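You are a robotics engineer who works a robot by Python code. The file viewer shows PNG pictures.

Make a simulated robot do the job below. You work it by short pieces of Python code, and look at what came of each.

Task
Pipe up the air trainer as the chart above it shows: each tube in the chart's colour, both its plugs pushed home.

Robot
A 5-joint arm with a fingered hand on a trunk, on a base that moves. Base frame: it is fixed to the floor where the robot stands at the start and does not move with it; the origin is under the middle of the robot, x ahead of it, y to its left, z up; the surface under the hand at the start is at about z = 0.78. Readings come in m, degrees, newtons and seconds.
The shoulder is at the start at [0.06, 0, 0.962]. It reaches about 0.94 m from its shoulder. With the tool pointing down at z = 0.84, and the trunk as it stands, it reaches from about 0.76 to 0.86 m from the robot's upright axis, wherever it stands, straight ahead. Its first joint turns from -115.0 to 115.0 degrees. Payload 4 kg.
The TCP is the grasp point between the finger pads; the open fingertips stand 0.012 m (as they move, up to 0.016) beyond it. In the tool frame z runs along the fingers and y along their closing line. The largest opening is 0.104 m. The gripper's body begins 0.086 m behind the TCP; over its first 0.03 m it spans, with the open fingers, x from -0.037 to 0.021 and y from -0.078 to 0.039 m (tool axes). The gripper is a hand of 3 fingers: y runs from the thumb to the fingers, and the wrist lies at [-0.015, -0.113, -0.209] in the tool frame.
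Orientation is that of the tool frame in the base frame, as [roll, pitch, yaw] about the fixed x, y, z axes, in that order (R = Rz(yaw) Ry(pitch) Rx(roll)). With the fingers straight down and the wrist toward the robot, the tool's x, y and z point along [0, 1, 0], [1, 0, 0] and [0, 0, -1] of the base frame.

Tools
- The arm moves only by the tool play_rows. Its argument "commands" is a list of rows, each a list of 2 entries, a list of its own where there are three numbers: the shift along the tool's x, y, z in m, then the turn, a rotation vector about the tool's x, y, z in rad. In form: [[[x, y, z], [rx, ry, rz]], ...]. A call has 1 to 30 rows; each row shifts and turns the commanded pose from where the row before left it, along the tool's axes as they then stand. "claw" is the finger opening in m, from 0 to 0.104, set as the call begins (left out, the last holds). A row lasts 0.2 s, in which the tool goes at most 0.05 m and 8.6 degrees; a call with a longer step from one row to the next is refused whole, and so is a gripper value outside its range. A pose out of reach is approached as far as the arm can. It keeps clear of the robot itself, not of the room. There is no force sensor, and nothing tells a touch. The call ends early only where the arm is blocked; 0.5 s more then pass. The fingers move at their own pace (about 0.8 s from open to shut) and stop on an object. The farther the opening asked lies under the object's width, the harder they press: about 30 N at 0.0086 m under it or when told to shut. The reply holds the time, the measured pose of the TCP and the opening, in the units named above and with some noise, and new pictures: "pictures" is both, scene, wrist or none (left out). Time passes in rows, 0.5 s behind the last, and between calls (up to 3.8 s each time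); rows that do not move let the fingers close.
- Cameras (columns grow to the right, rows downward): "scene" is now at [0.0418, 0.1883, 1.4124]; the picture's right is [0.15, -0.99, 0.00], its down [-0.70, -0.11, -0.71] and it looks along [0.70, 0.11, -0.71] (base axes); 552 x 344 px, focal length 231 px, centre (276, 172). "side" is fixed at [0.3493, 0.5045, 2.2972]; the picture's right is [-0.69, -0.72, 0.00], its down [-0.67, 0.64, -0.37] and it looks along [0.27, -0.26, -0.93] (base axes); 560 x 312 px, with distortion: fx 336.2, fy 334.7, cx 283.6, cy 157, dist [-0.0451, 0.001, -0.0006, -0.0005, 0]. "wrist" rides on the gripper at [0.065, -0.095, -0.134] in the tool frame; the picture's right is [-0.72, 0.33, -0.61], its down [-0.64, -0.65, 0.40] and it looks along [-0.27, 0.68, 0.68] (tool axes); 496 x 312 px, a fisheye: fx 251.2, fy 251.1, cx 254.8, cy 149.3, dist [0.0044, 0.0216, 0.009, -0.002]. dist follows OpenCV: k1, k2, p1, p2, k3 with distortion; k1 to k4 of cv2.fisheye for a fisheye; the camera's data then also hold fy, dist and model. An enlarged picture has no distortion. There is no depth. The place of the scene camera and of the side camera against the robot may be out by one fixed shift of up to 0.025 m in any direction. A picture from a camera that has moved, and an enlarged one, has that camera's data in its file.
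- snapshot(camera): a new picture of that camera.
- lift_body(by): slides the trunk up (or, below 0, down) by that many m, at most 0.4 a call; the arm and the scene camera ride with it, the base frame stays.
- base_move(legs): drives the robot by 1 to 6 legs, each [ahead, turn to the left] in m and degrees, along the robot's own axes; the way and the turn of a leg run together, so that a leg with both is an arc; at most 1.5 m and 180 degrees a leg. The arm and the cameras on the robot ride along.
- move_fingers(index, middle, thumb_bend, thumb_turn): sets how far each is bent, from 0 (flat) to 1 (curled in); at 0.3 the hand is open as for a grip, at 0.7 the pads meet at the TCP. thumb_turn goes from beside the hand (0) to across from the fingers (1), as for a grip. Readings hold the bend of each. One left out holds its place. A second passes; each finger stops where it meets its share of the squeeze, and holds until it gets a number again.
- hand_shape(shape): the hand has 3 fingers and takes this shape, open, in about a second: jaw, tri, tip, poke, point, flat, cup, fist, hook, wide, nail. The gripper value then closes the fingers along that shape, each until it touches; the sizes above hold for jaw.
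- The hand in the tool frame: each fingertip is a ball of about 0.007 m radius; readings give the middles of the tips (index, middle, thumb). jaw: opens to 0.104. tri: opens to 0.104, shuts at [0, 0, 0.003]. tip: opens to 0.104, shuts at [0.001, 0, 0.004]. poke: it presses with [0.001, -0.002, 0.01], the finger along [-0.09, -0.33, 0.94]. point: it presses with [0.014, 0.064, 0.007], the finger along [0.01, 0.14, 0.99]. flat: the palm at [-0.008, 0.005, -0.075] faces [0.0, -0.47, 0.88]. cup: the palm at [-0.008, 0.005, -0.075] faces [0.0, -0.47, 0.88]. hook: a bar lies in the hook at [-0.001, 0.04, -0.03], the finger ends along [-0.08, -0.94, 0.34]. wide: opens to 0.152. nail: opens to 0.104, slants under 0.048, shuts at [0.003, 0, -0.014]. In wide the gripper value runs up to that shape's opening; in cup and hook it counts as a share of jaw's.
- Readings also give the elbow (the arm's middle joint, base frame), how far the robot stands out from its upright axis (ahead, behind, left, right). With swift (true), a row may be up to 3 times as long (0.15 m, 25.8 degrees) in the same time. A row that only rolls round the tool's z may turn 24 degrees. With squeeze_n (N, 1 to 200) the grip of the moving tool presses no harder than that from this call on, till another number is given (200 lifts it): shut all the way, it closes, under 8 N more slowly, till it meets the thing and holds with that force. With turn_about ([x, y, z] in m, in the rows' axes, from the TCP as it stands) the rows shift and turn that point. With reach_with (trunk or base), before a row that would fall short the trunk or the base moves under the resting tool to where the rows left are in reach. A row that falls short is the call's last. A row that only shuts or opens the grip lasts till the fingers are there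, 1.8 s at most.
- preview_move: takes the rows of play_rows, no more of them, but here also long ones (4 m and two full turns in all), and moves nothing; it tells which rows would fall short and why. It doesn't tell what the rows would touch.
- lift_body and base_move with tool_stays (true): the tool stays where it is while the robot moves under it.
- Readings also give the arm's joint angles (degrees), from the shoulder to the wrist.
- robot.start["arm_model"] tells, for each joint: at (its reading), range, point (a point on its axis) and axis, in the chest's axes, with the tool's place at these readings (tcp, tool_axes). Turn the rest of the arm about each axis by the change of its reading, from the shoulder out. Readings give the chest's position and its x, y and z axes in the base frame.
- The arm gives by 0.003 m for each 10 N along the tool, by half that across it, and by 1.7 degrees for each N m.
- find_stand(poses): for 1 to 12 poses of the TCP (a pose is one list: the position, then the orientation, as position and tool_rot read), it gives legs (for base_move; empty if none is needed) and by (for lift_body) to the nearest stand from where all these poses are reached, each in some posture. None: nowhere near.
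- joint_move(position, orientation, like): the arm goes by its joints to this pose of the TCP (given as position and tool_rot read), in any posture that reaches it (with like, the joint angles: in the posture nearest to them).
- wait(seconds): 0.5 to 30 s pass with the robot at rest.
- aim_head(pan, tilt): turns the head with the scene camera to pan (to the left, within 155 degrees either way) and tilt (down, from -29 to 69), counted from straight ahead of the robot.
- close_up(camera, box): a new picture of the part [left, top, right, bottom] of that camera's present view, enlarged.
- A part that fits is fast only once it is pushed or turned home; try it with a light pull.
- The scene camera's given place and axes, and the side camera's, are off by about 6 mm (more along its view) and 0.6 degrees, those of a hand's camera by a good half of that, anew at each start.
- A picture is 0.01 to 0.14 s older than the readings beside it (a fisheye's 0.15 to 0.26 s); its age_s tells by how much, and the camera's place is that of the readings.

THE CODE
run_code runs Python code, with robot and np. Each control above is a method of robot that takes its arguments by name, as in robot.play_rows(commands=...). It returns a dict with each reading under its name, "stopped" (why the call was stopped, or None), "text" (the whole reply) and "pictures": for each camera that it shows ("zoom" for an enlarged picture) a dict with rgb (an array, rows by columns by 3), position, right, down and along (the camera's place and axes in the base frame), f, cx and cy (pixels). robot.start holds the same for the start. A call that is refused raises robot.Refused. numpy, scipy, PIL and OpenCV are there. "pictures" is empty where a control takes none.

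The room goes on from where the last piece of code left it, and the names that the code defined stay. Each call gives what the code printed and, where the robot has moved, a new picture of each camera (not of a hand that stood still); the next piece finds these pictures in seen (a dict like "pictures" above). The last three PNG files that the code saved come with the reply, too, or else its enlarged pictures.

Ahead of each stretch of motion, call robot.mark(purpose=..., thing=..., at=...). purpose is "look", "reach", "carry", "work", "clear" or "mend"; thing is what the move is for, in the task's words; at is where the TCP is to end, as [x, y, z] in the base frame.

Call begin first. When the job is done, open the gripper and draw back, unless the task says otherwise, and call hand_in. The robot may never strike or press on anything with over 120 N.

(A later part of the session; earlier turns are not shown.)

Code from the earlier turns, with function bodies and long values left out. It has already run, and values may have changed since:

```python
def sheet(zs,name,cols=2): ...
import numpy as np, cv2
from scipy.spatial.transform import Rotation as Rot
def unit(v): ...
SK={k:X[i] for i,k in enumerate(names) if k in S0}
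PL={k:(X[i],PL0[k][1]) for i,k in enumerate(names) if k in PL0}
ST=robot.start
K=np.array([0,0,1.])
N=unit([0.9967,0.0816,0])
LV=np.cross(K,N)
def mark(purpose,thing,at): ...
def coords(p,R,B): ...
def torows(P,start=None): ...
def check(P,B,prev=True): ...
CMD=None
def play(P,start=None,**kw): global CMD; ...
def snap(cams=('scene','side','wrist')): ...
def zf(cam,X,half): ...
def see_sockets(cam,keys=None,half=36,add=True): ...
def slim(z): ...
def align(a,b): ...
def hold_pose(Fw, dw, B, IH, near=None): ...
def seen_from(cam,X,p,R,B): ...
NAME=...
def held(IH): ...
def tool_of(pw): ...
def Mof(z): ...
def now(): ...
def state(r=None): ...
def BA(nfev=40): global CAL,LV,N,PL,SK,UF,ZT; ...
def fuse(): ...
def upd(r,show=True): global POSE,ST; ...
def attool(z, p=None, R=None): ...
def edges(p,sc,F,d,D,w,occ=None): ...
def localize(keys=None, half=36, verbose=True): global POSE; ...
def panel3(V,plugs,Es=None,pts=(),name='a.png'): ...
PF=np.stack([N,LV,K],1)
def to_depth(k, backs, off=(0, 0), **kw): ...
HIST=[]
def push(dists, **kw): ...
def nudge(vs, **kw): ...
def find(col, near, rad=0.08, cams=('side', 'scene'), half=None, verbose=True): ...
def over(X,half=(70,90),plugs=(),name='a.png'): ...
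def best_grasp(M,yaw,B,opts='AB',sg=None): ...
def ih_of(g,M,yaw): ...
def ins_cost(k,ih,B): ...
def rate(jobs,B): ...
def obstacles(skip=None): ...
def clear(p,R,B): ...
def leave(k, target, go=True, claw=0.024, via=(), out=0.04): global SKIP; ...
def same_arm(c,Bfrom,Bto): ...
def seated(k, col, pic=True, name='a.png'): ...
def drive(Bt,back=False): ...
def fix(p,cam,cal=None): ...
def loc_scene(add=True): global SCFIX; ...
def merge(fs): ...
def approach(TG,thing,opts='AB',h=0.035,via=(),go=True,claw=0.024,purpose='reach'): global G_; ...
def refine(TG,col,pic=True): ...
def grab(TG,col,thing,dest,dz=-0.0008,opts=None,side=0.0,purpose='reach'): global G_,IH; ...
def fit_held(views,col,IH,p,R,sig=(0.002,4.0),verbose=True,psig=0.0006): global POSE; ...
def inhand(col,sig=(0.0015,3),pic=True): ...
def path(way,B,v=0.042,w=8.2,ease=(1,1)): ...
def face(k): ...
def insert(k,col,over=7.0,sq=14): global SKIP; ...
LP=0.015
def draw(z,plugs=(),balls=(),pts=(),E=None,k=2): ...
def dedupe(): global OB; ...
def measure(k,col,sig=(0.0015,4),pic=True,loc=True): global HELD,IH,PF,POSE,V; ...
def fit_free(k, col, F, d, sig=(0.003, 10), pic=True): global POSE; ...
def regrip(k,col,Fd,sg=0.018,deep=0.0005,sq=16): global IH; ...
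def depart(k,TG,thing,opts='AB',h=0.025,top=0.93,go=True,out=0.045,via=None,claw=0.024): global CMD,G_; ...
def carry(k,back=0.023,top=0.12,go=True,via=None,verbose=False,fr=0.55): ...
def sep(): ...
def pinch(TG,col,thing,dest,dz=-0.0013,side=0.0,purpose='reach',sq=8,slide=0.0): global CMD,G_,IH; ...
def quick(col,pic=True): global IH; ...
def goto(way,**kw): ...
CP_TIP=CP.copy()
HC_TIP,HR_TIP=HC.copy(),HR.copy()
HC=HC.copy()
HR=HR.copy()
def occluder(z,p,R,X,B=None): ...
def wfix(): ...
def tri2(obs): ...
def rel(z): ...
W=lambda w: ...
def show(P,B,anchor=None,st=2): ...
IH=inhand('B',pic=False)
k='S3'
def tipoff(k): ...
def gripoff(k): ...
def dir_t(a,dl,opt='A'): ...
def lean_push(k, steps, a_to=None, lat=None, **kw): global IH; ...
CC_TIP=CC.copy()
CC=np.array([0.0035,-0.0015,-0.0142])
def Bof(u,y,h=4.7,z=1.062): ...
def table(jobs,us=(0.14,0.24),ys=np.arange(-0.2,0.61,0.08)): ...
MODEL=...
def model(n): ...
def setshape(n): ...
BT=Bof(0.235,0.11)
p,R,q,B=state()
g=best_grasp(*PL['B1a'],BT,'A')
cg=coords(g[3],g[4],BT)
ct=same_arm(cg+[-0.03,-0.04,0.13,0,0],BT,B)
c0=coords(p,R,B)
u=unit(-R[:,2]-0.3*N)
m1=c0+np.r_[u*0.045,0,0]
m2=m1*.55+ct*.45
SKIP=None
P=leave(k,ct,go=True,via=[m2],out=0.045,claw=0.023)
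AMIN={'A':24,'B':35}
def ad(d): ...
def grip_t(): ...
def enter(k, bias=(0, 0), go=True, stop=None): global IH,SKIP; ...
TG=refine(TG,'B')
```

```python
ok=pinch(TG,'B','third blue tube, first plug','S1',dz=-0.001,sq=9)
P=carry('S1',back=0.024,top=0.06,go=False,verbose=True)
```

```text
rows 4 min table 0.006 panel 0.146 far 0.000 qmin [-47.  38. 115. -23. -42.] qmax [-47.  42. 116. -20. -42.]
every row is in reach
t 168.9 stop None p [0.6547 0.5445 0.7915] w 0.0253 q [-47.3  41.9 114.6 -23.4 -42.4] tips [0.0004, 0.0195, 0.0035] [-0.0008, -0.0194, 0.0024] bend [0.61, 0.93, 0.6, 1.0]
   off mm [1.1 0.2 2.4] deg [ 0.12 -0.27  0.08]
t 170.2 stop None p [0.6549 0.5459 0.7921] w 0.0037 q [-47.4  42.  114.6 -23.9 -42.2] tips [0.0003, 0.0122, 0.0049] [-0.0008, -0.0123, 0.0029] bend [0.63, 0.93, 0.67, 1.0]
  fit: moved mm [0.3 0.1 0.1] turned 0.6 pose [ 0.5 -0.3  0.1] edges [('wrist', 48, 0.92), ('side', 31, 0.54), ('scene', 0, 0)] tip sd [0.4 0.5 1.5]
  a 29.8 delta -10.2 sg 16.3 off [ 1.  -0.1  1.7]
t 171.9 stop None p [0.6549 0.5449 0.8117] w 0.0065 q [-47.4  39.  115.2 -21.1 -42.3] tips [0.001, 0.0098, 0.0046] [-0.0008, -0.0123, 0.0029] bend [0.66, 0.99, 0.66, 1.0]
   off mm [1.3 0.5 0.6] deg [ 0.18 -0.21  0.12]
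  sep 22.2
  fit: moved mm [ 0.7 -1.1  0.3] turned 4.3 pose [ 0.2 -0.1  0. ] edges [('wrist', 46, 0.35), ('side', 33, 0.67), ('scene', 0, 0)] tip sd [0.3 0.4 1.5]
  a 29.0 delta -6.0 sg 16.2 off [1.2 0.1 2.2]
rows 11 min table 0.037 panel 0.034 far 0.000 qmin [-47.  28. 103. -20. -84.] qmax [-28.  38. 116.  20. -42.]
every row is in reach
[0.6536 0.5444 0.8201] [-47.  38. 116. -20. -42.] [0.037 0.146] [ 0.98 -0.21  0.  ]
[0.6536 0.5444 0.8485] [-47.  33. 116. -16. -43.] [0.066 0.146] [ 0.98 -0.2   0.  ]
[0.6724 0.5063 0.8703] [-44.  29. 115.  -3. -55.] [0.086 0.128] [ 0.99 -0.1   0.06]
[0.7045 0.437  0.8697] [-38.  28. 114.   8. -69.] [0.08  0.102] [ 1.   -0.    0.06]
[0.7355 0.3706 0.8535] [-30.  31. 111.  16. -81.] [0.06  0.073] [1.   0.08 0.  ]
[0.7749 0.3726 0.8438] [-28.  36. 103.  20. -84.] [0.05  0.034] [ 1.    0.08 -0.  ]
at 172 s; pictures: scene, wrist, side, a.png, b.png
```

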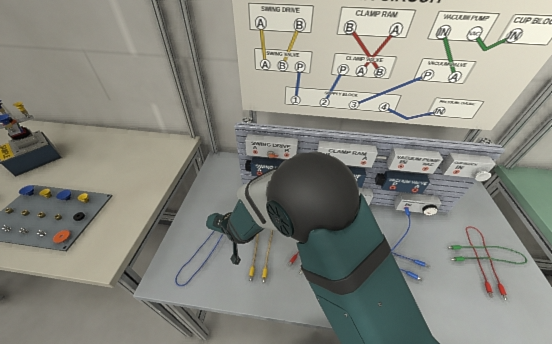

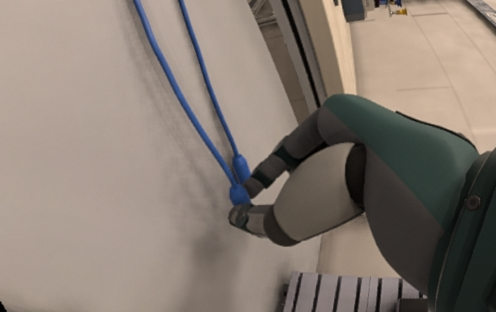

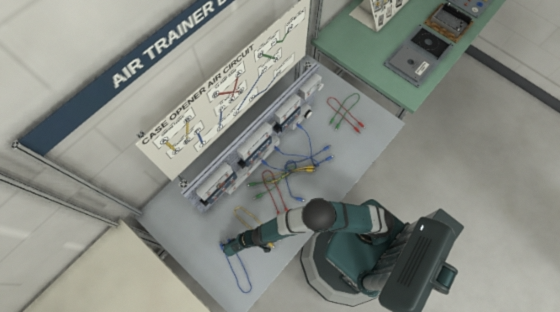

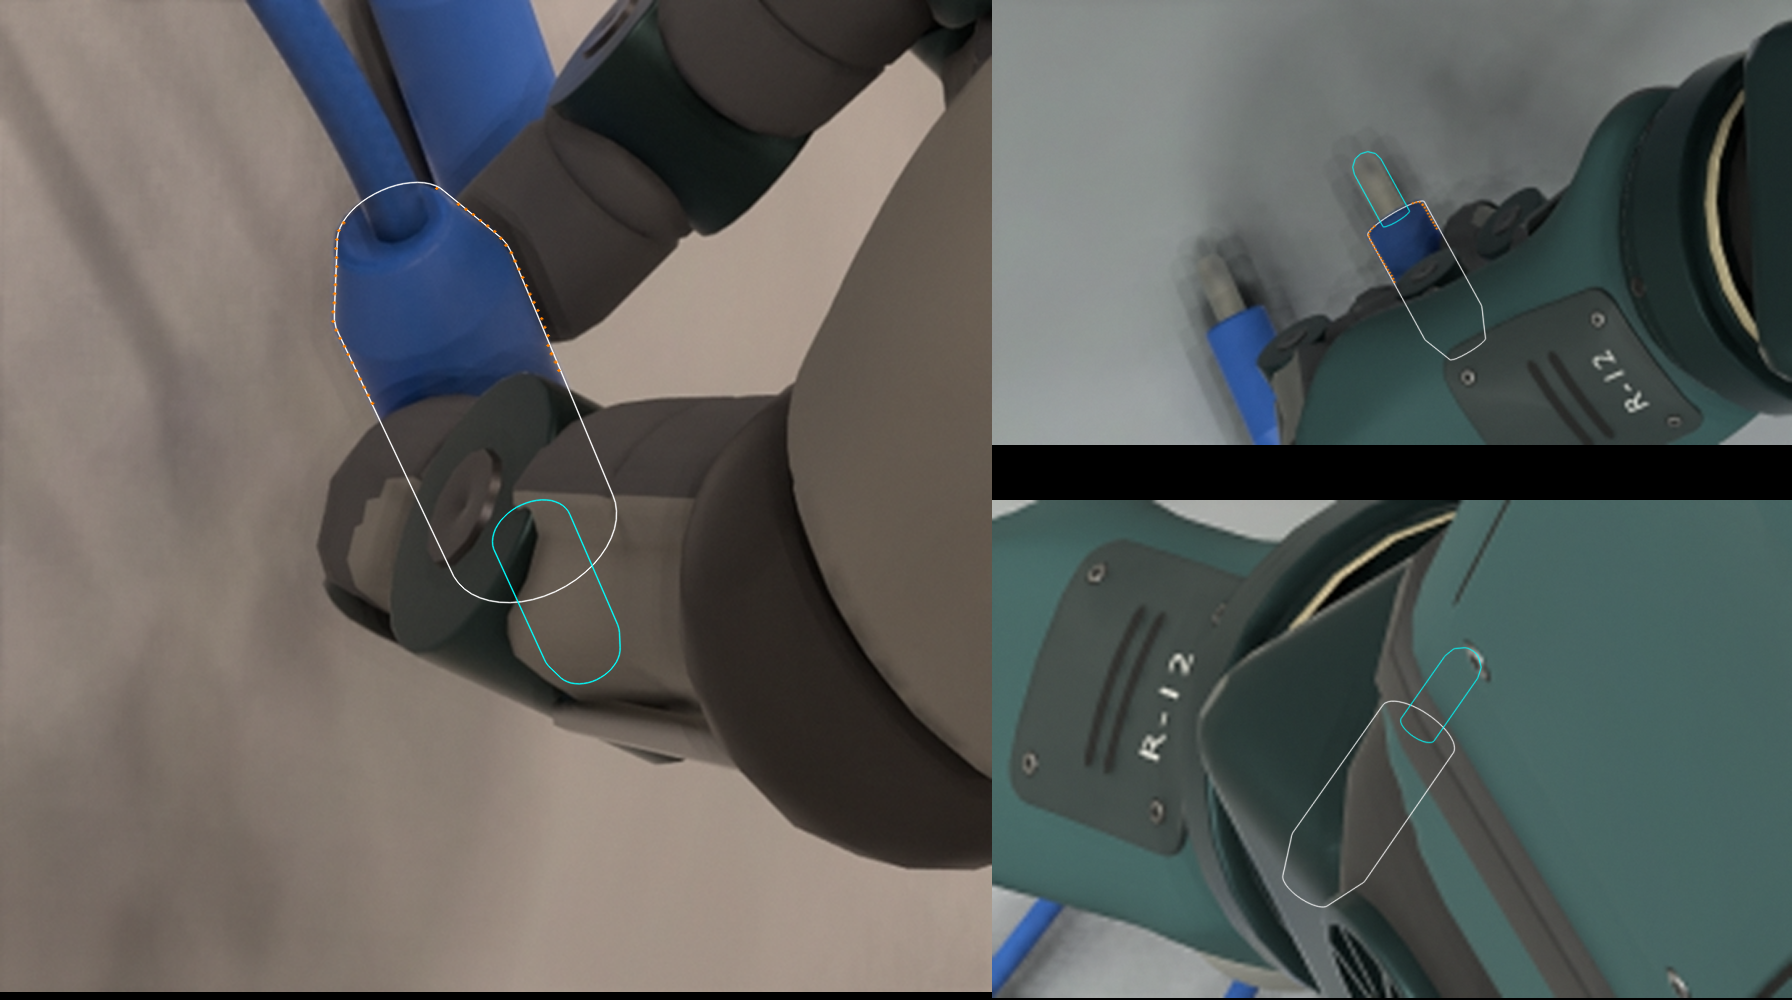

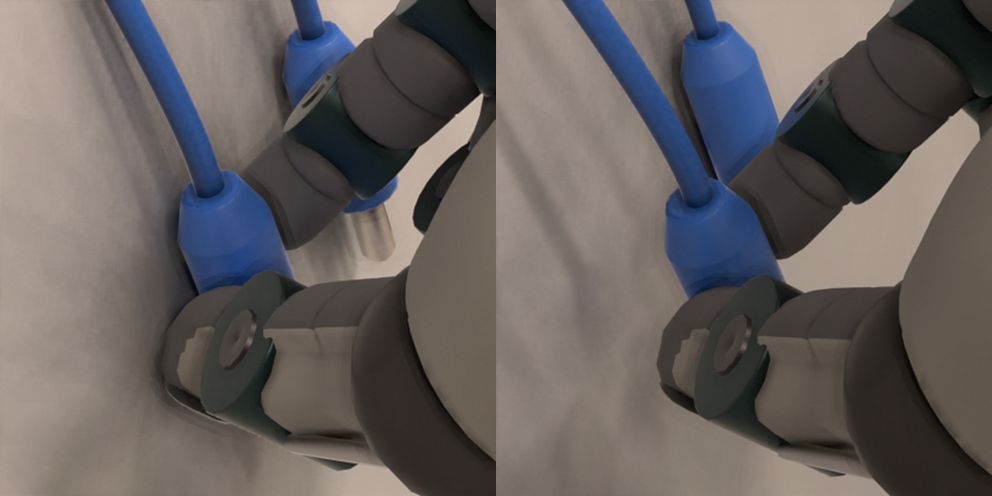

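```python
k='S1'; P=carry(k,back=0.024,top=0.055); wfix(); print('sep',sep()); measure(k,'B')
```

```text
rows 11 min table 0.037 panel 0.034 far 0.000 qmin [-47.  29. 103. -20. -84.] qmax [-28.  38. 116.  20. -42.]
every row is in reach
t 174.6 stop None p [0.7754 0.3723 0.8419] w 0.0057 q [-28.3  36.5 102.8  19.2 -83.9] tips [0.001, 0.0098, 0.0046] [-0.0001, -0.0126, 0.0033] bend [0.65, 1.0, 0.67, 1.0]
   off mm [ 0.4 -0.2 -1.9] deg [ 0.09 -0.06 -0.06]
sep 22.464638879803964
  localize [('S1', 2.0), ('S2', 0.7)] shift mm [ 0.4 -0.6  1.3] deg [-0.03 -0.01  0.01] res [ 0.  -0.1 -0.   0.1]
  fit: moved mm [ 0.5  0.  -0.1] turned 0.4 pose [0.1 0.1 0.1] edges [('wrist', 47, 0.18), ('side', 0, 0), ('scene', 40, 0.43)] tip sd [0.5 0.6 1.6]
  a 28.6 delta -6.0 sg 15.8 off [1.1 0.2 2. ]
  tip off [-8.7 -0.8 -0.3] face off [-23.7  -0.8  -0.4] dir deg [0.2 0.4]
at 175 s; pictures: scene, wrist, side, a.png
```

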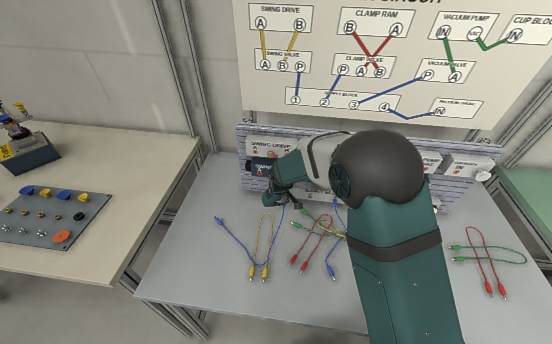

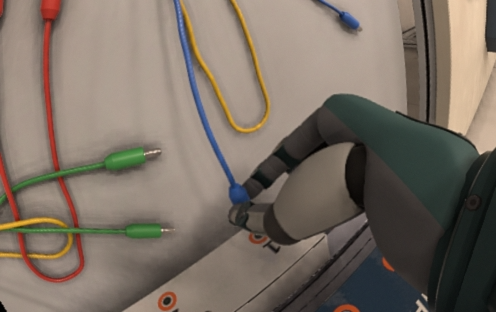

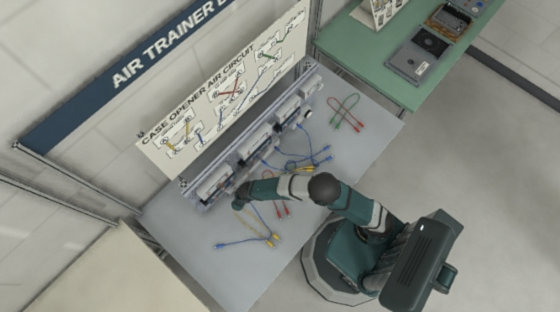

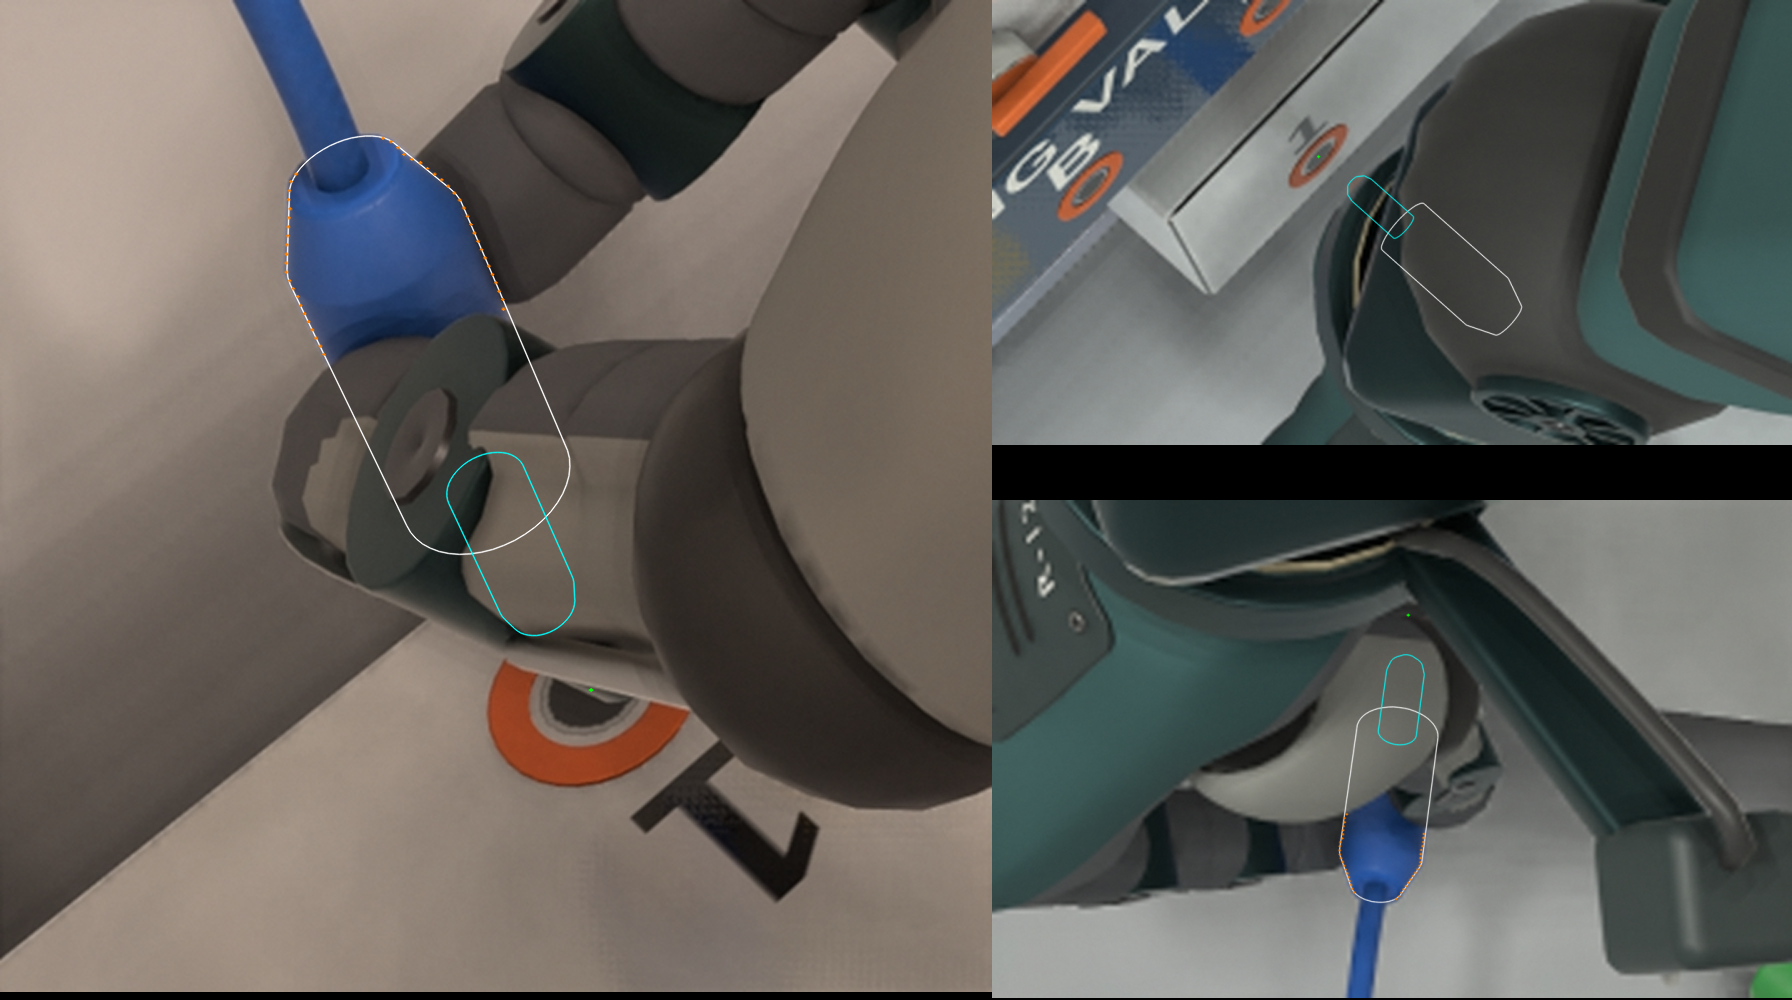

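```python
enter(k); wfix(); measure(k,'B'); print(gripoff(k))
```

```text
rows 4 min table 0.050 panel 0.019 far 0.000 qmin [-28.  37.  99.  21. -84.] qmax [-28.  38. 101.  22. -84.]
every row is in reach
t 175.9 stop None p [0.7898 0.3756 0.8442] w 0.0065 q [-27.8  38.   99.4  21.4 -84.4] tips [0.0001, 0.0111, 0.0055] [0.0001, -0.012, 0.0035] bend [0.66, 0.99, 0.66, 1.0]
   off mm [0.1 1.6 0.3] deg [ 0.19 -0.24  0.04]
  localize [('S2', 0.7)] shift mm [ 0.2 -1.3  0.4] deg [-0.01 -0.01 -0.  ] res [-0.   0.1]
  fit: moved mm [0.8 0.7 0.4] turned 0.4 pose [0.  0.1 0. ] edges [('wrist', 49, 0.35), ('side', 0, 0), ('scene', 46, 0.44)] tip sd [0.6 0.5 1.5]
  a 28.9 delta -6.2 sg 14.8 off [ 1.3 -0.2  2.4]
  tip off [ 5.   0.4 -0.1] face off [-10.    0.5  -0.2] dir deg [-0.3  0.1]
[-24.8186   0.5376  -0.1801]
at 176 s; pictures: scene, wrist, side, a.png
```

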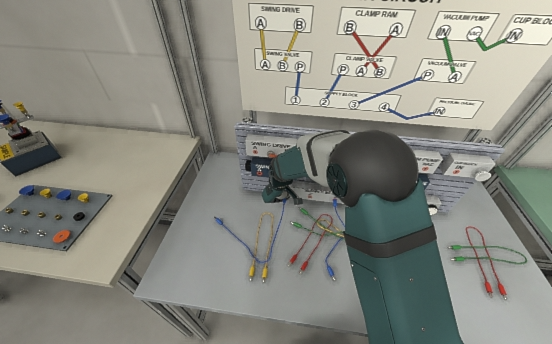

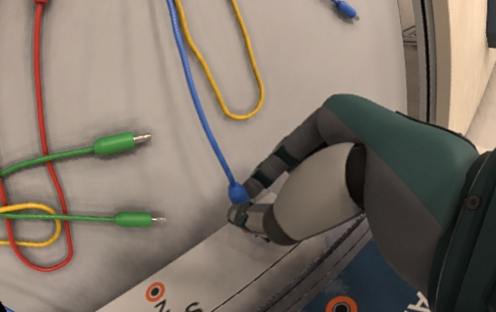

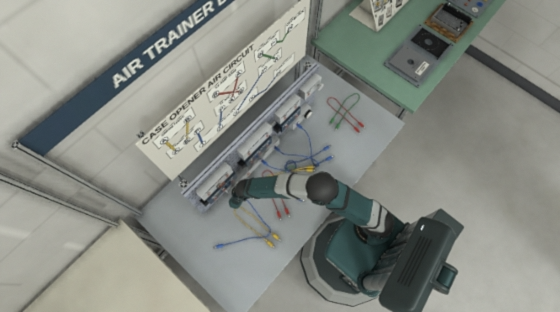

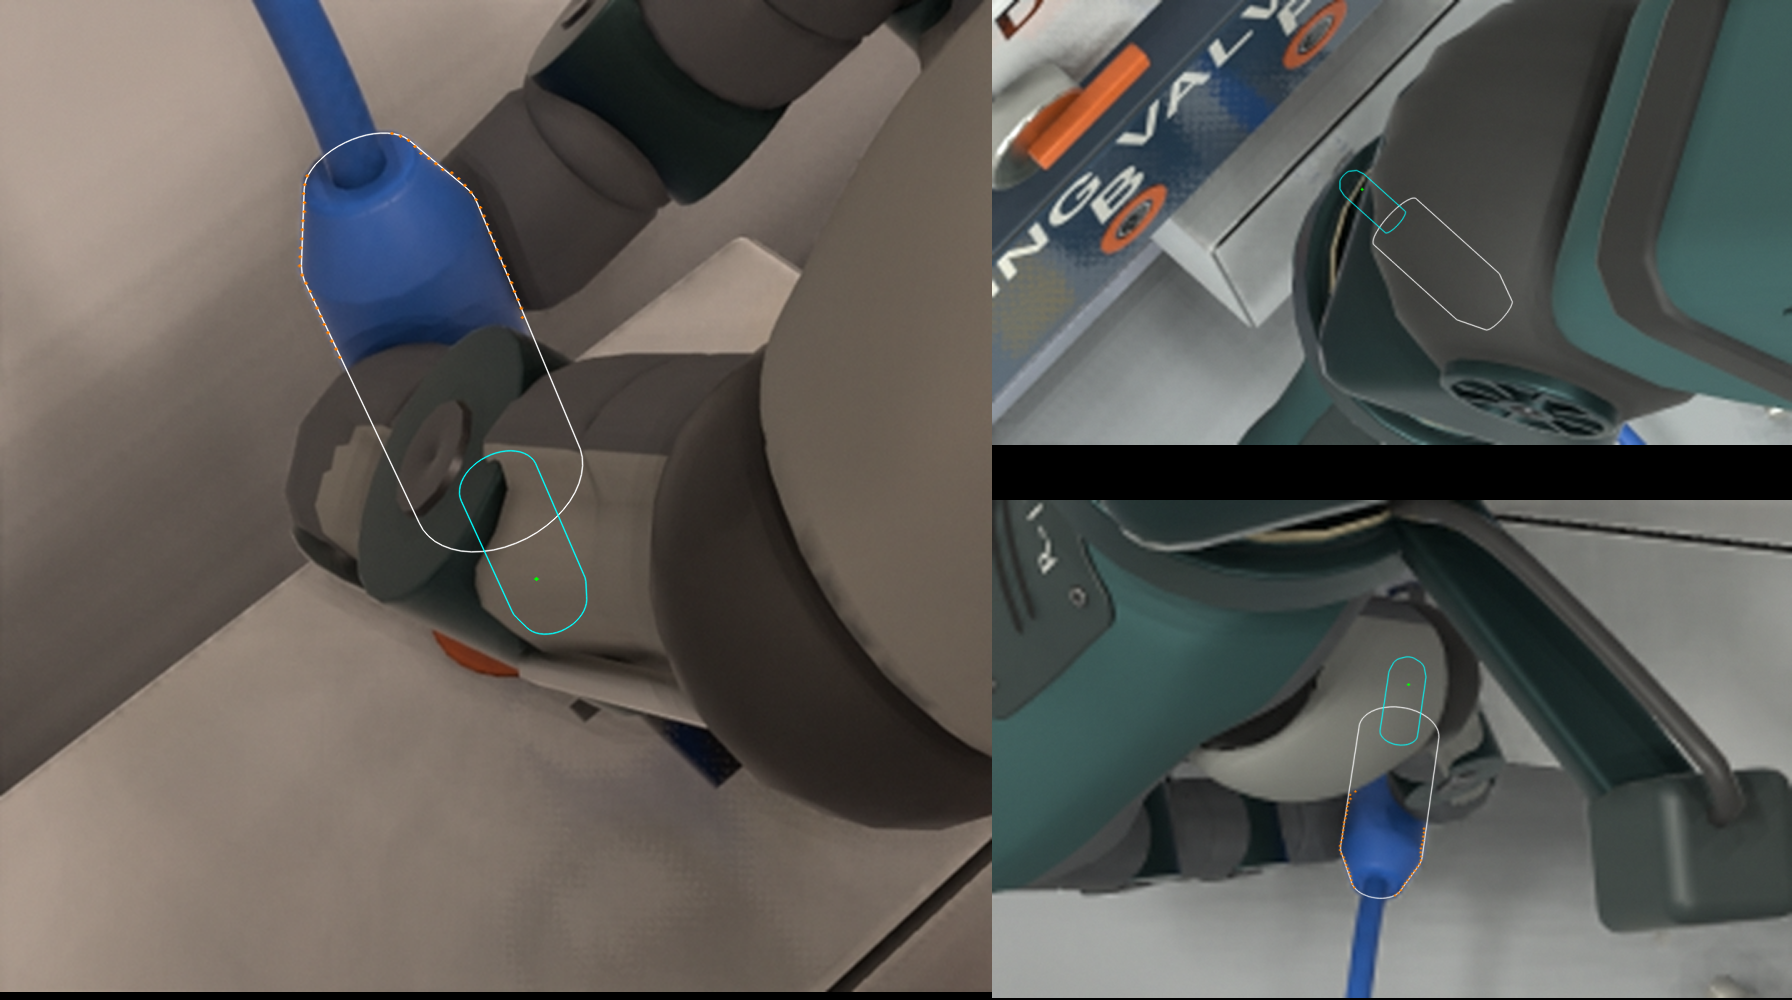

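```python
nudge([[2,-0.4,-0.3],[3,-0.3,-0.3],[3,-0.3,-0.2]],claw=0.0,squeeze_n=14); wfix(); measure(k,'B',sig=(0.002,2)); print(gripoff(k),sep())
```

```text
t 177.0 stop None p [0.7958 0.375  0.8444] w 0.0058 q [-27.4  38.8  97.8  22.4 -84.7] tips [-0.0008, 0.0092, 0.0039] [0.0016, -0.0098, 0.0022] bend [0.66, 1.0, 0.67, 1.0]
   off mm [-2.2  0.9  0.5] deg [ 0.04  0.07 -0.04]
  localize [('SVP', 2.0), ('S2', 0.7)] shift mm [ 0.5 -0.9  1.3] deg [ 0.01  0.   -0.  ] res [ 0.   0.2 -0.   0. ]
  fit: moved mm [2.2 0.5 0.4] turned 1.6 pose [0.  0.4 0.1] edges [('wrist', 48, 0.39), ('side', 0, 0), ('scene', 50, 0.46)] tip sd [0.5 0.5 1.1]
  a 27.4 delta -5.8 sg 13.9 off [2.3 0.1 4.5]
  tip off [9.5 0.2 0.3] face off [-5.5 -0.  -0. ] dir deg [0.9 1.1]
[-19.3423  -0.2095  -0.2977] 19.226284092356483
at 177 s; pictures: scene, wrist, side, a.png
```

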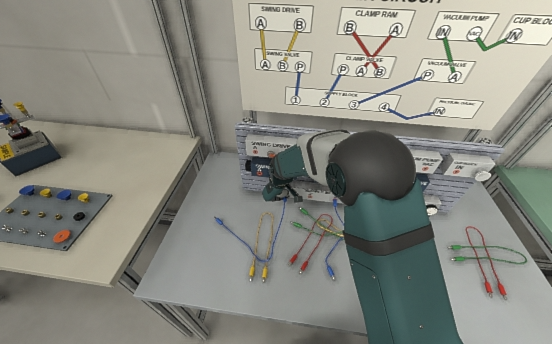

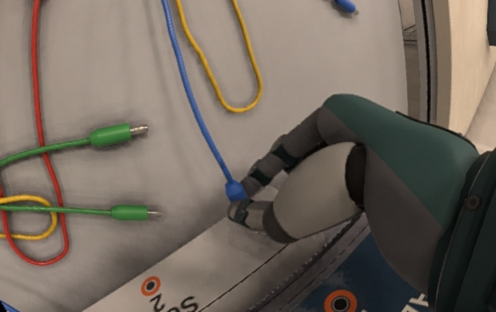

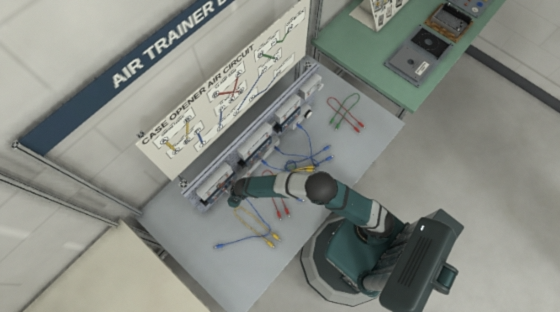

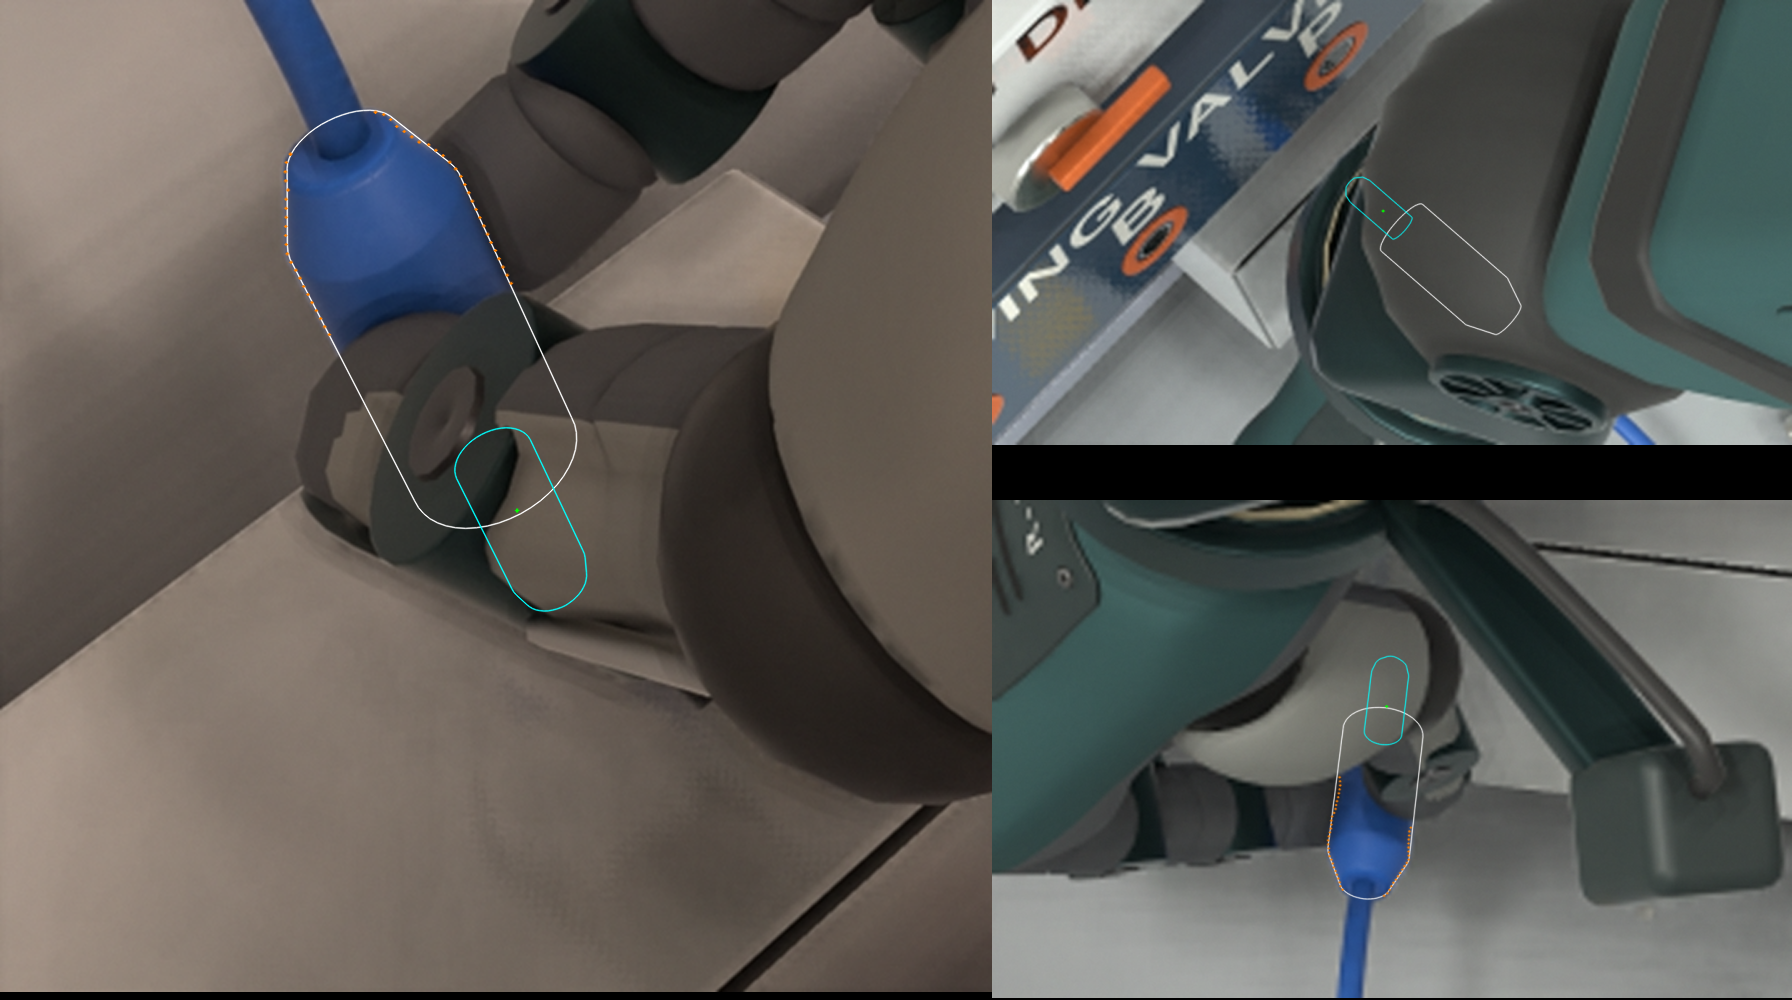

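```python
def play(P,start=None,**kw):
    global CMD,CA
    rows=torows(P,start); kw.setdefault('pictures','none')
    for i in range(0,len(rows),30):
        r=upd(robot.play_rows(commands=rows[i:i+30],**kw),show=False)
        if r['stopped']: print('STOPPED',r['text']); break
    if start is None: CA=P[-1]
    else: CA=(CA[0]+CA[1]@start[1].T@(P[-1][0]-start[0]),CA[1]@start[1].T@P[-1][1])
    CMD=P[-1]; p,R,q,B=state(); print('  t',r['clock'],'p',p,'q',np.degrees(q).round(0),'sep %.1f'%sep(),'give mm',((p-CA[0])@np.stack([N,LV,K],1)*1000).round(1))
    return r
def reseat(k,col,sg=0.0195,deep=0.0015,a_to=None,claw=0.021,dl=None):
    # open a little and take the plug, which the socket holds, centred and further back
    global IH,FD
    p,R,q,B=state(); f=face(k)[0]*1e-3; F=SK[k]+N*f; a,d_,opt=ad(R.T@N); n=dir_t(a if a_to is None else a_to,d_ if dl is None else dl,opt)
    dn=np.array([-n[2]*np.sign(n[0]),0,abs(n[0])]); ih=(CC+n*sg-unit(dn)*deep,n); tg=hold_pose(F,N,B,ih)
    st=hold_pose(CA[0]+CA[1]@ih[0],N,B,(ih[0],CA[1].T@N)); relief=hold_pose(st[0]+st[1]@ih[0]+N*min(0,(p-CA[0])@N),N,B,(ih[0],st[1].T@N))
    m=((relief[0]+tg[0])/2,Rot.from_matrix([relief[1],tg[1]]).mean().as_matrix()); print('  shift',((tg[0]-st[0])@PF*1000).round(1))
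    play([relief,m,tg],start=st,claw=claw); IH=ih
    snap(('wrist',)); globals()['POSE']=fuse(); localize(); FD=F; print('  face now rel. to grip model',face(k).round(1),'should be',round(f*1000,1))
def centre(k,tol=1.0):
    e=(FD-held(IH)[0])@PF*1000
    if np.hypot(e[1],e[2])>tol or abs(e[0])>2.5: nudge([e])
p,R,q,B=state(); CA=(p+PF@np.array([1.9,-0.9,-1.0])*1e-3,R)
reseat(k,'B'); Fd=fit_free(k,'B',FD,N,sig=(0.001,2))
```

```text
shift [-7.5 -1.6 -3.8]
  t 178.1 p [0.7915 0.3715 0.8397] q [-27.  38. 100.  21. -85.] sep 39.0 give mm [ 0.5 -0.1 -1.2]
  localize [('S2', 0.7)] shift mm [ 0.3 -0.8  0.6] deg [-0.02 -0.01  0.  ] res [-0.   0.1]
  face now rel. to grip model [-4.7 -0.9 -0.6] should be -5.5
  localize [('S2', 0.7)] shift mm [ 0.3 -0.8  0.6] deg [-0.02 -0.01  0.  ] res [-0.   0.1]
  free plug: face off [-4.5 -0.1 -1.4] dir deg [0.7 1.8] edges [67, 0, 45]
at 178 s; pictures: scene, wrist, side, a.png
```

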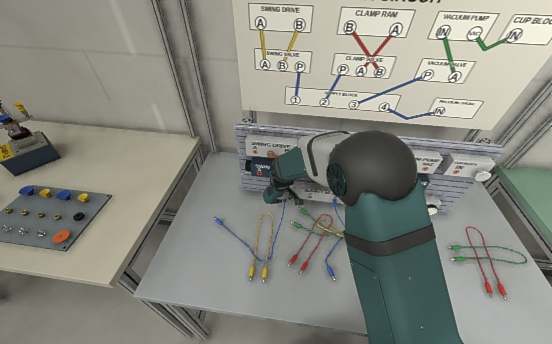

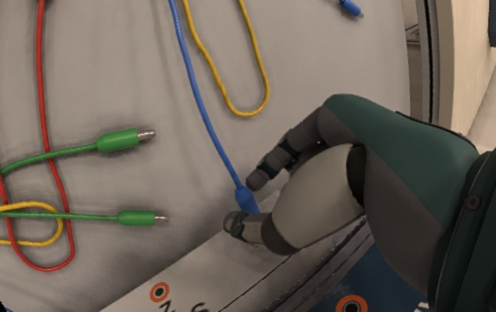

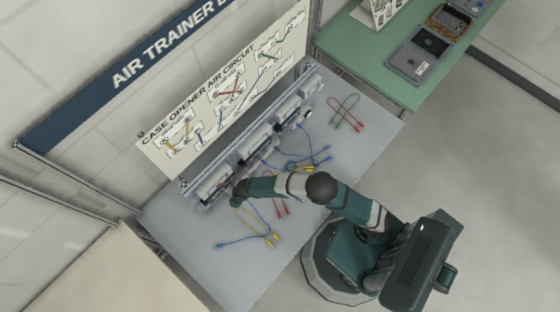

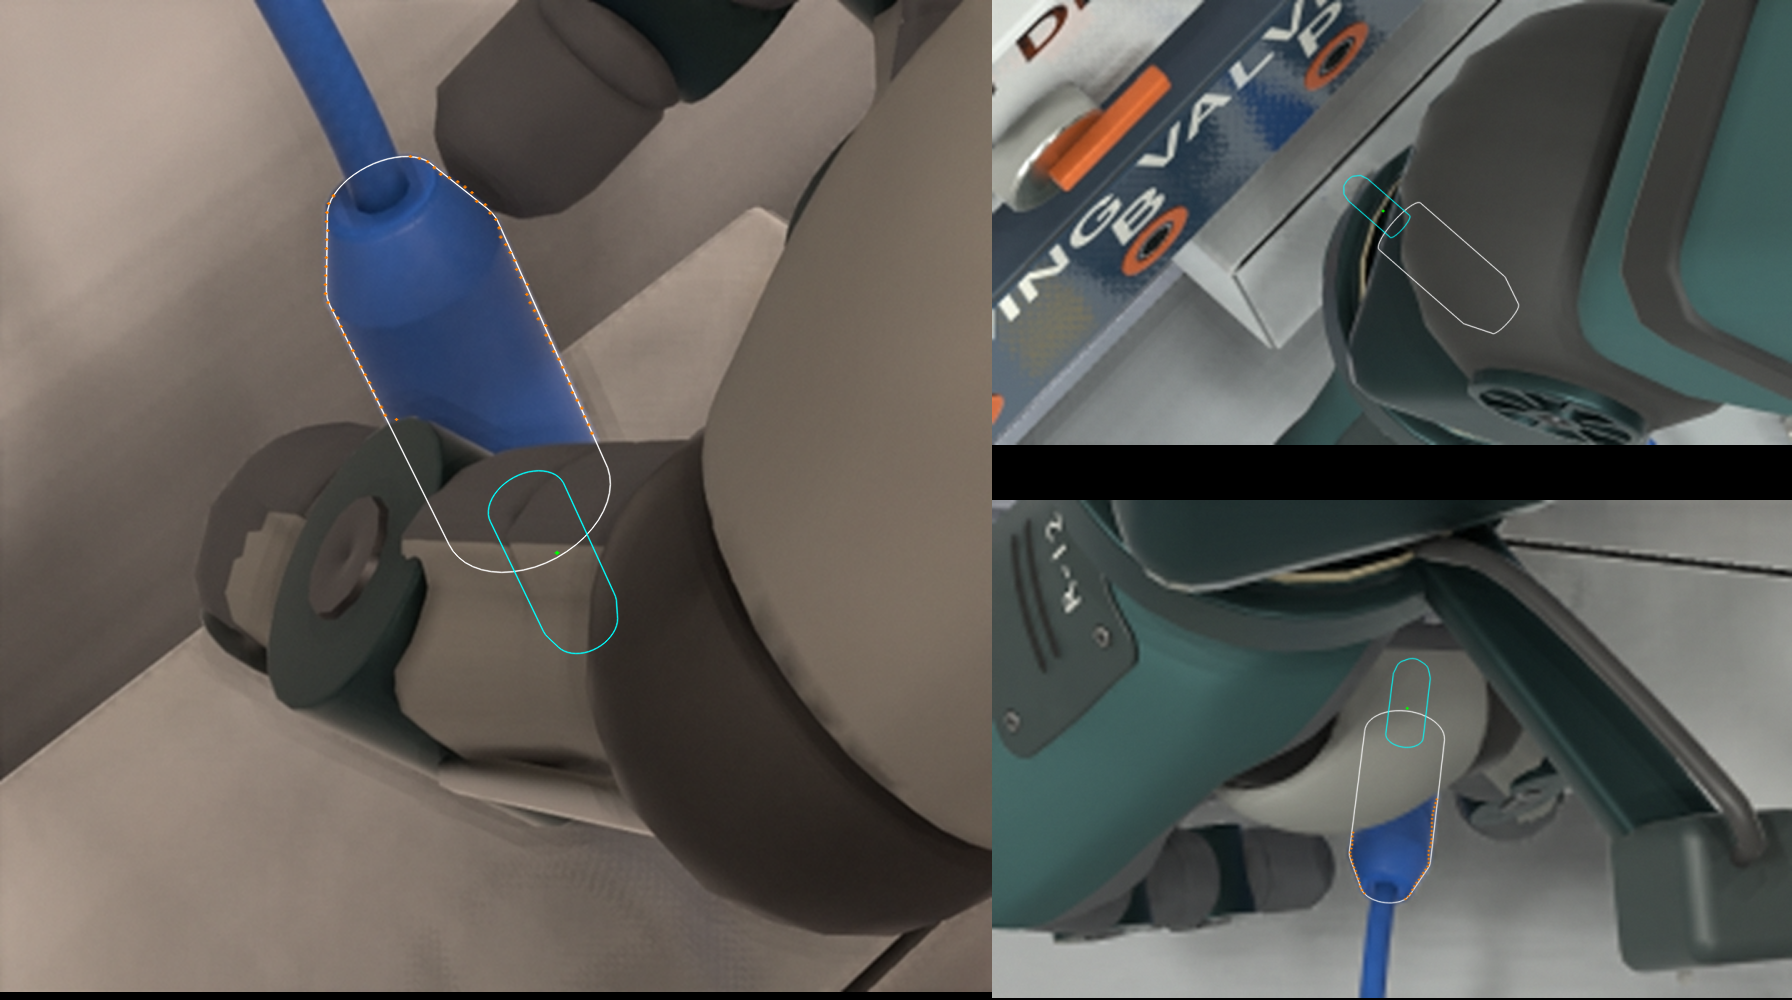

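```python
def press(k,col,total,sq=22,close=True,lat=(0,0)):
    n=int(np.ceil(total/3.2)); st=[[total/n,lat[0]/n,lat[1]/n]]*n
    if close: upd(robot.play_rows(commands=[[[0,0,0],[0,0,0]]],claw=0.0,squeeze_n=sq,pictures='none'),show=False); wfix(); print('  closed sep %.1f'%sep())
    F,d=held(IH); nudge(st); wfix()
    measure(k,col,sig=(0.0022,2))
press(k,'B',11.5,lat=(-0.5,0)); sheet(HIST[-2:],'b.png')
```

```text
closed sep 23.8
  t 180.4 p [0.7978 0.3729 0.8392] q [-27.  40.  97.  23. -85.] sep 22.4 give mm [-4.6  1.3 -1.7]
  localize [('SVP', 2.0), ('S2', 0.7)] shift mm [-1.3 -0.9  1.1] deg [-0.    0.   -0.03] res [ 0.3  0.1 -0.2 -0. ]
  fit: moved mm [ 2.6 -0.2 -1.1] turned 0.4 pose [0.4 0.1 0.3] edges [('wrist', 38, 1.8), ('side', 0, 0), ('scene', 34, 0.44)] tip sd [0.6 0.7 1.3]
  a 28.4 delta -5.7 sg 17.5 off [-0.5  0.1 -0.9]
  tip off [12.7 -0.4 -0.3] face off [-2.3 -0.5 -0.3] dir deg [ 0.3 -0.3]
at 180 s; pictures: scene, wrist, side, a.png, b.png
```

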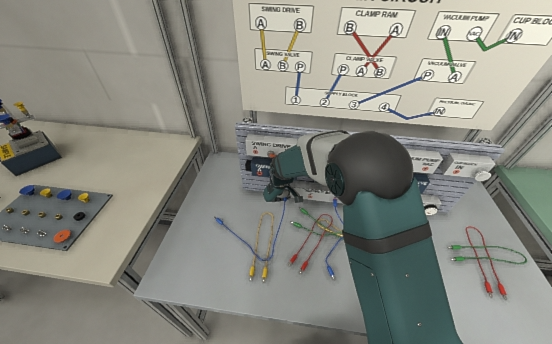

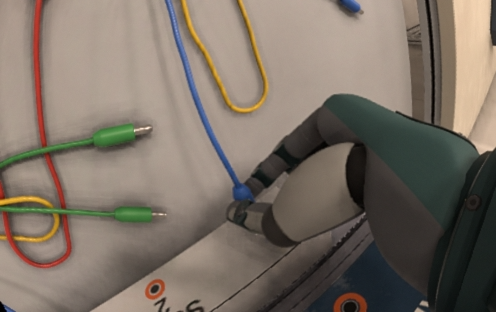

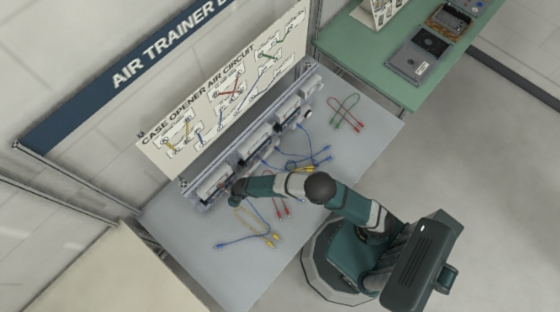

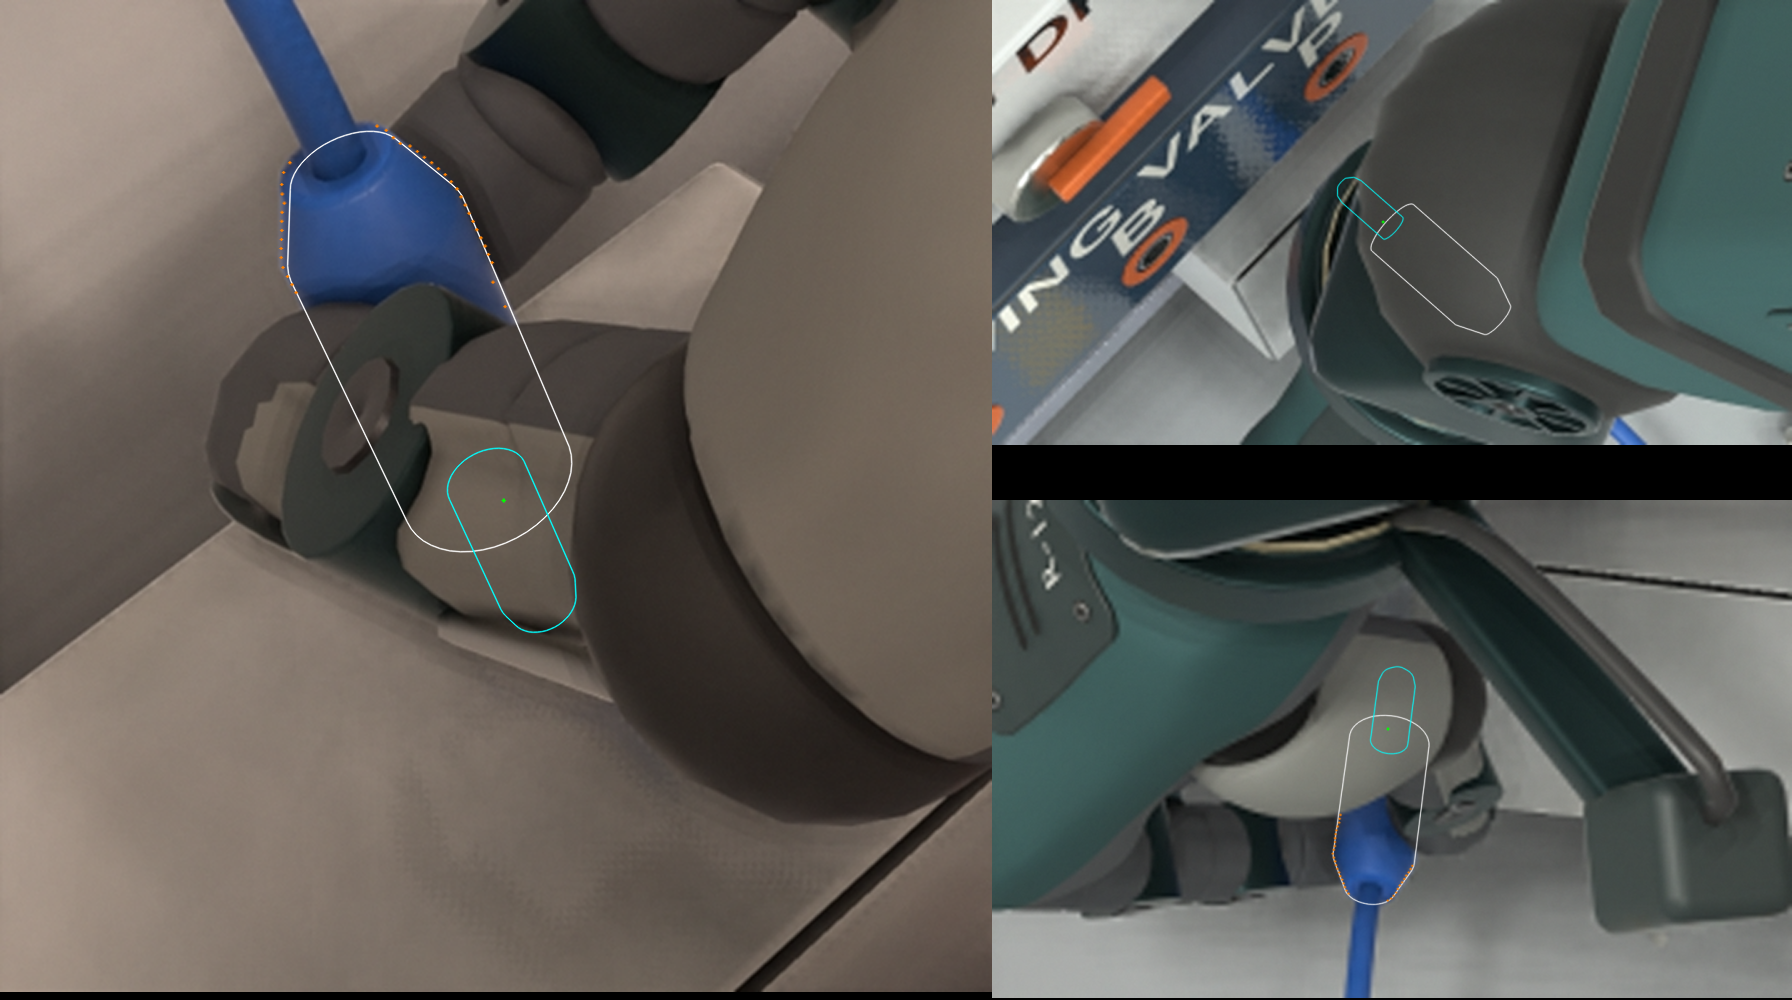

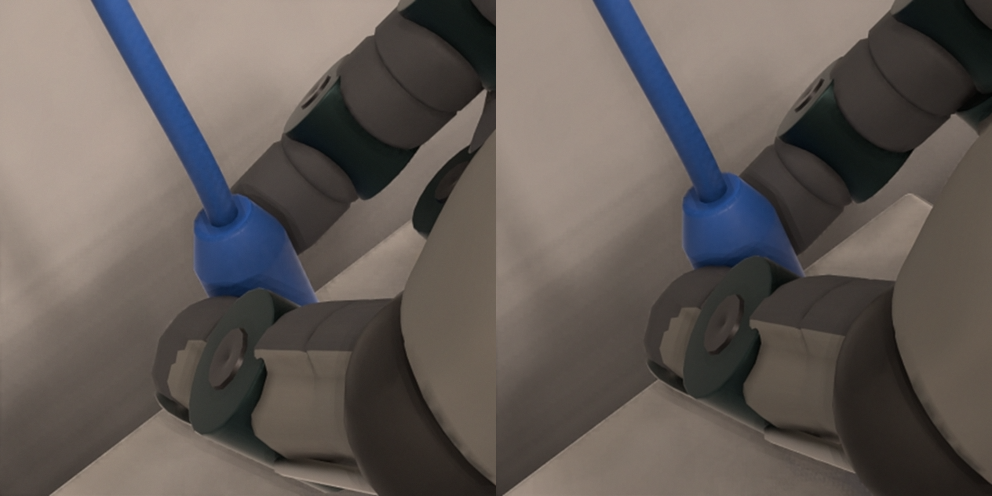

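```python
measure(k,'B',sig=(0.002,2),pic=False)
f=face(k)[0]
press(k,'B',max(3.0,-f+3.0),close=False,lat=(-0.5,0)); sheet(HIST[-2:],'b.png')
```

```text
localize [('SVP', 2.0), ('S2', 0.7)] shift mm [-1.3 -0.9  1.1] deg [-0.    0.   -0.03] res [ 0.3  0.1 -0.2 -0.1]
  fit: moved mm [ 0.3 -0.1 -0.3] turned 0.1 pose [0.5 0.2 0.4] edges [('wrist', 41, 1.18), ('side', 0, 0), ('scene', 34, 0.52)] tip sd [0.6 0.6 1.2]
  a 28.5 delta -5.6 sg 17.2 off [-0.5 -0.  -1. ]
  tip off [12.4 -0.4 -0.2] face off [-2.6 -0.5 -0.1] dir deg [ 0.3 -0.3]
  t 181.3 p [0.8014 0.3731 0.8395] q [-27.  40.  96.  23. -85.] sep 20.4 give mm [-6.5  1.7 -1.5]
  localize [('SVP', 2.0), ('S2', 0.7)] shift mm [-0.2 -1.   1.3] deg [ 0.03  0.02 -0.03] res [ 0.2  0.3 -0.1 -0.1]
  fit: moved mm [ 1.6  0.9 -0.4] turned 1.2 pose [0.1 0.3 0.1] edges [('wrist', 39, 0.49), ('side', 0, 0), ('scene', 36, 0.37)] tip sd [0.6 0.6 1.2]
  a 27.4 delta -5.1 sg 16.9 off [-0.6  0.1 -1.2]
  tip off [15.1  0.6 -0.5] face off [ 0.1  0.2 -0.5] dir deg [1.4 0.2]
at 181 s; pictures: scene, wrist, side, a.png, b.png
```

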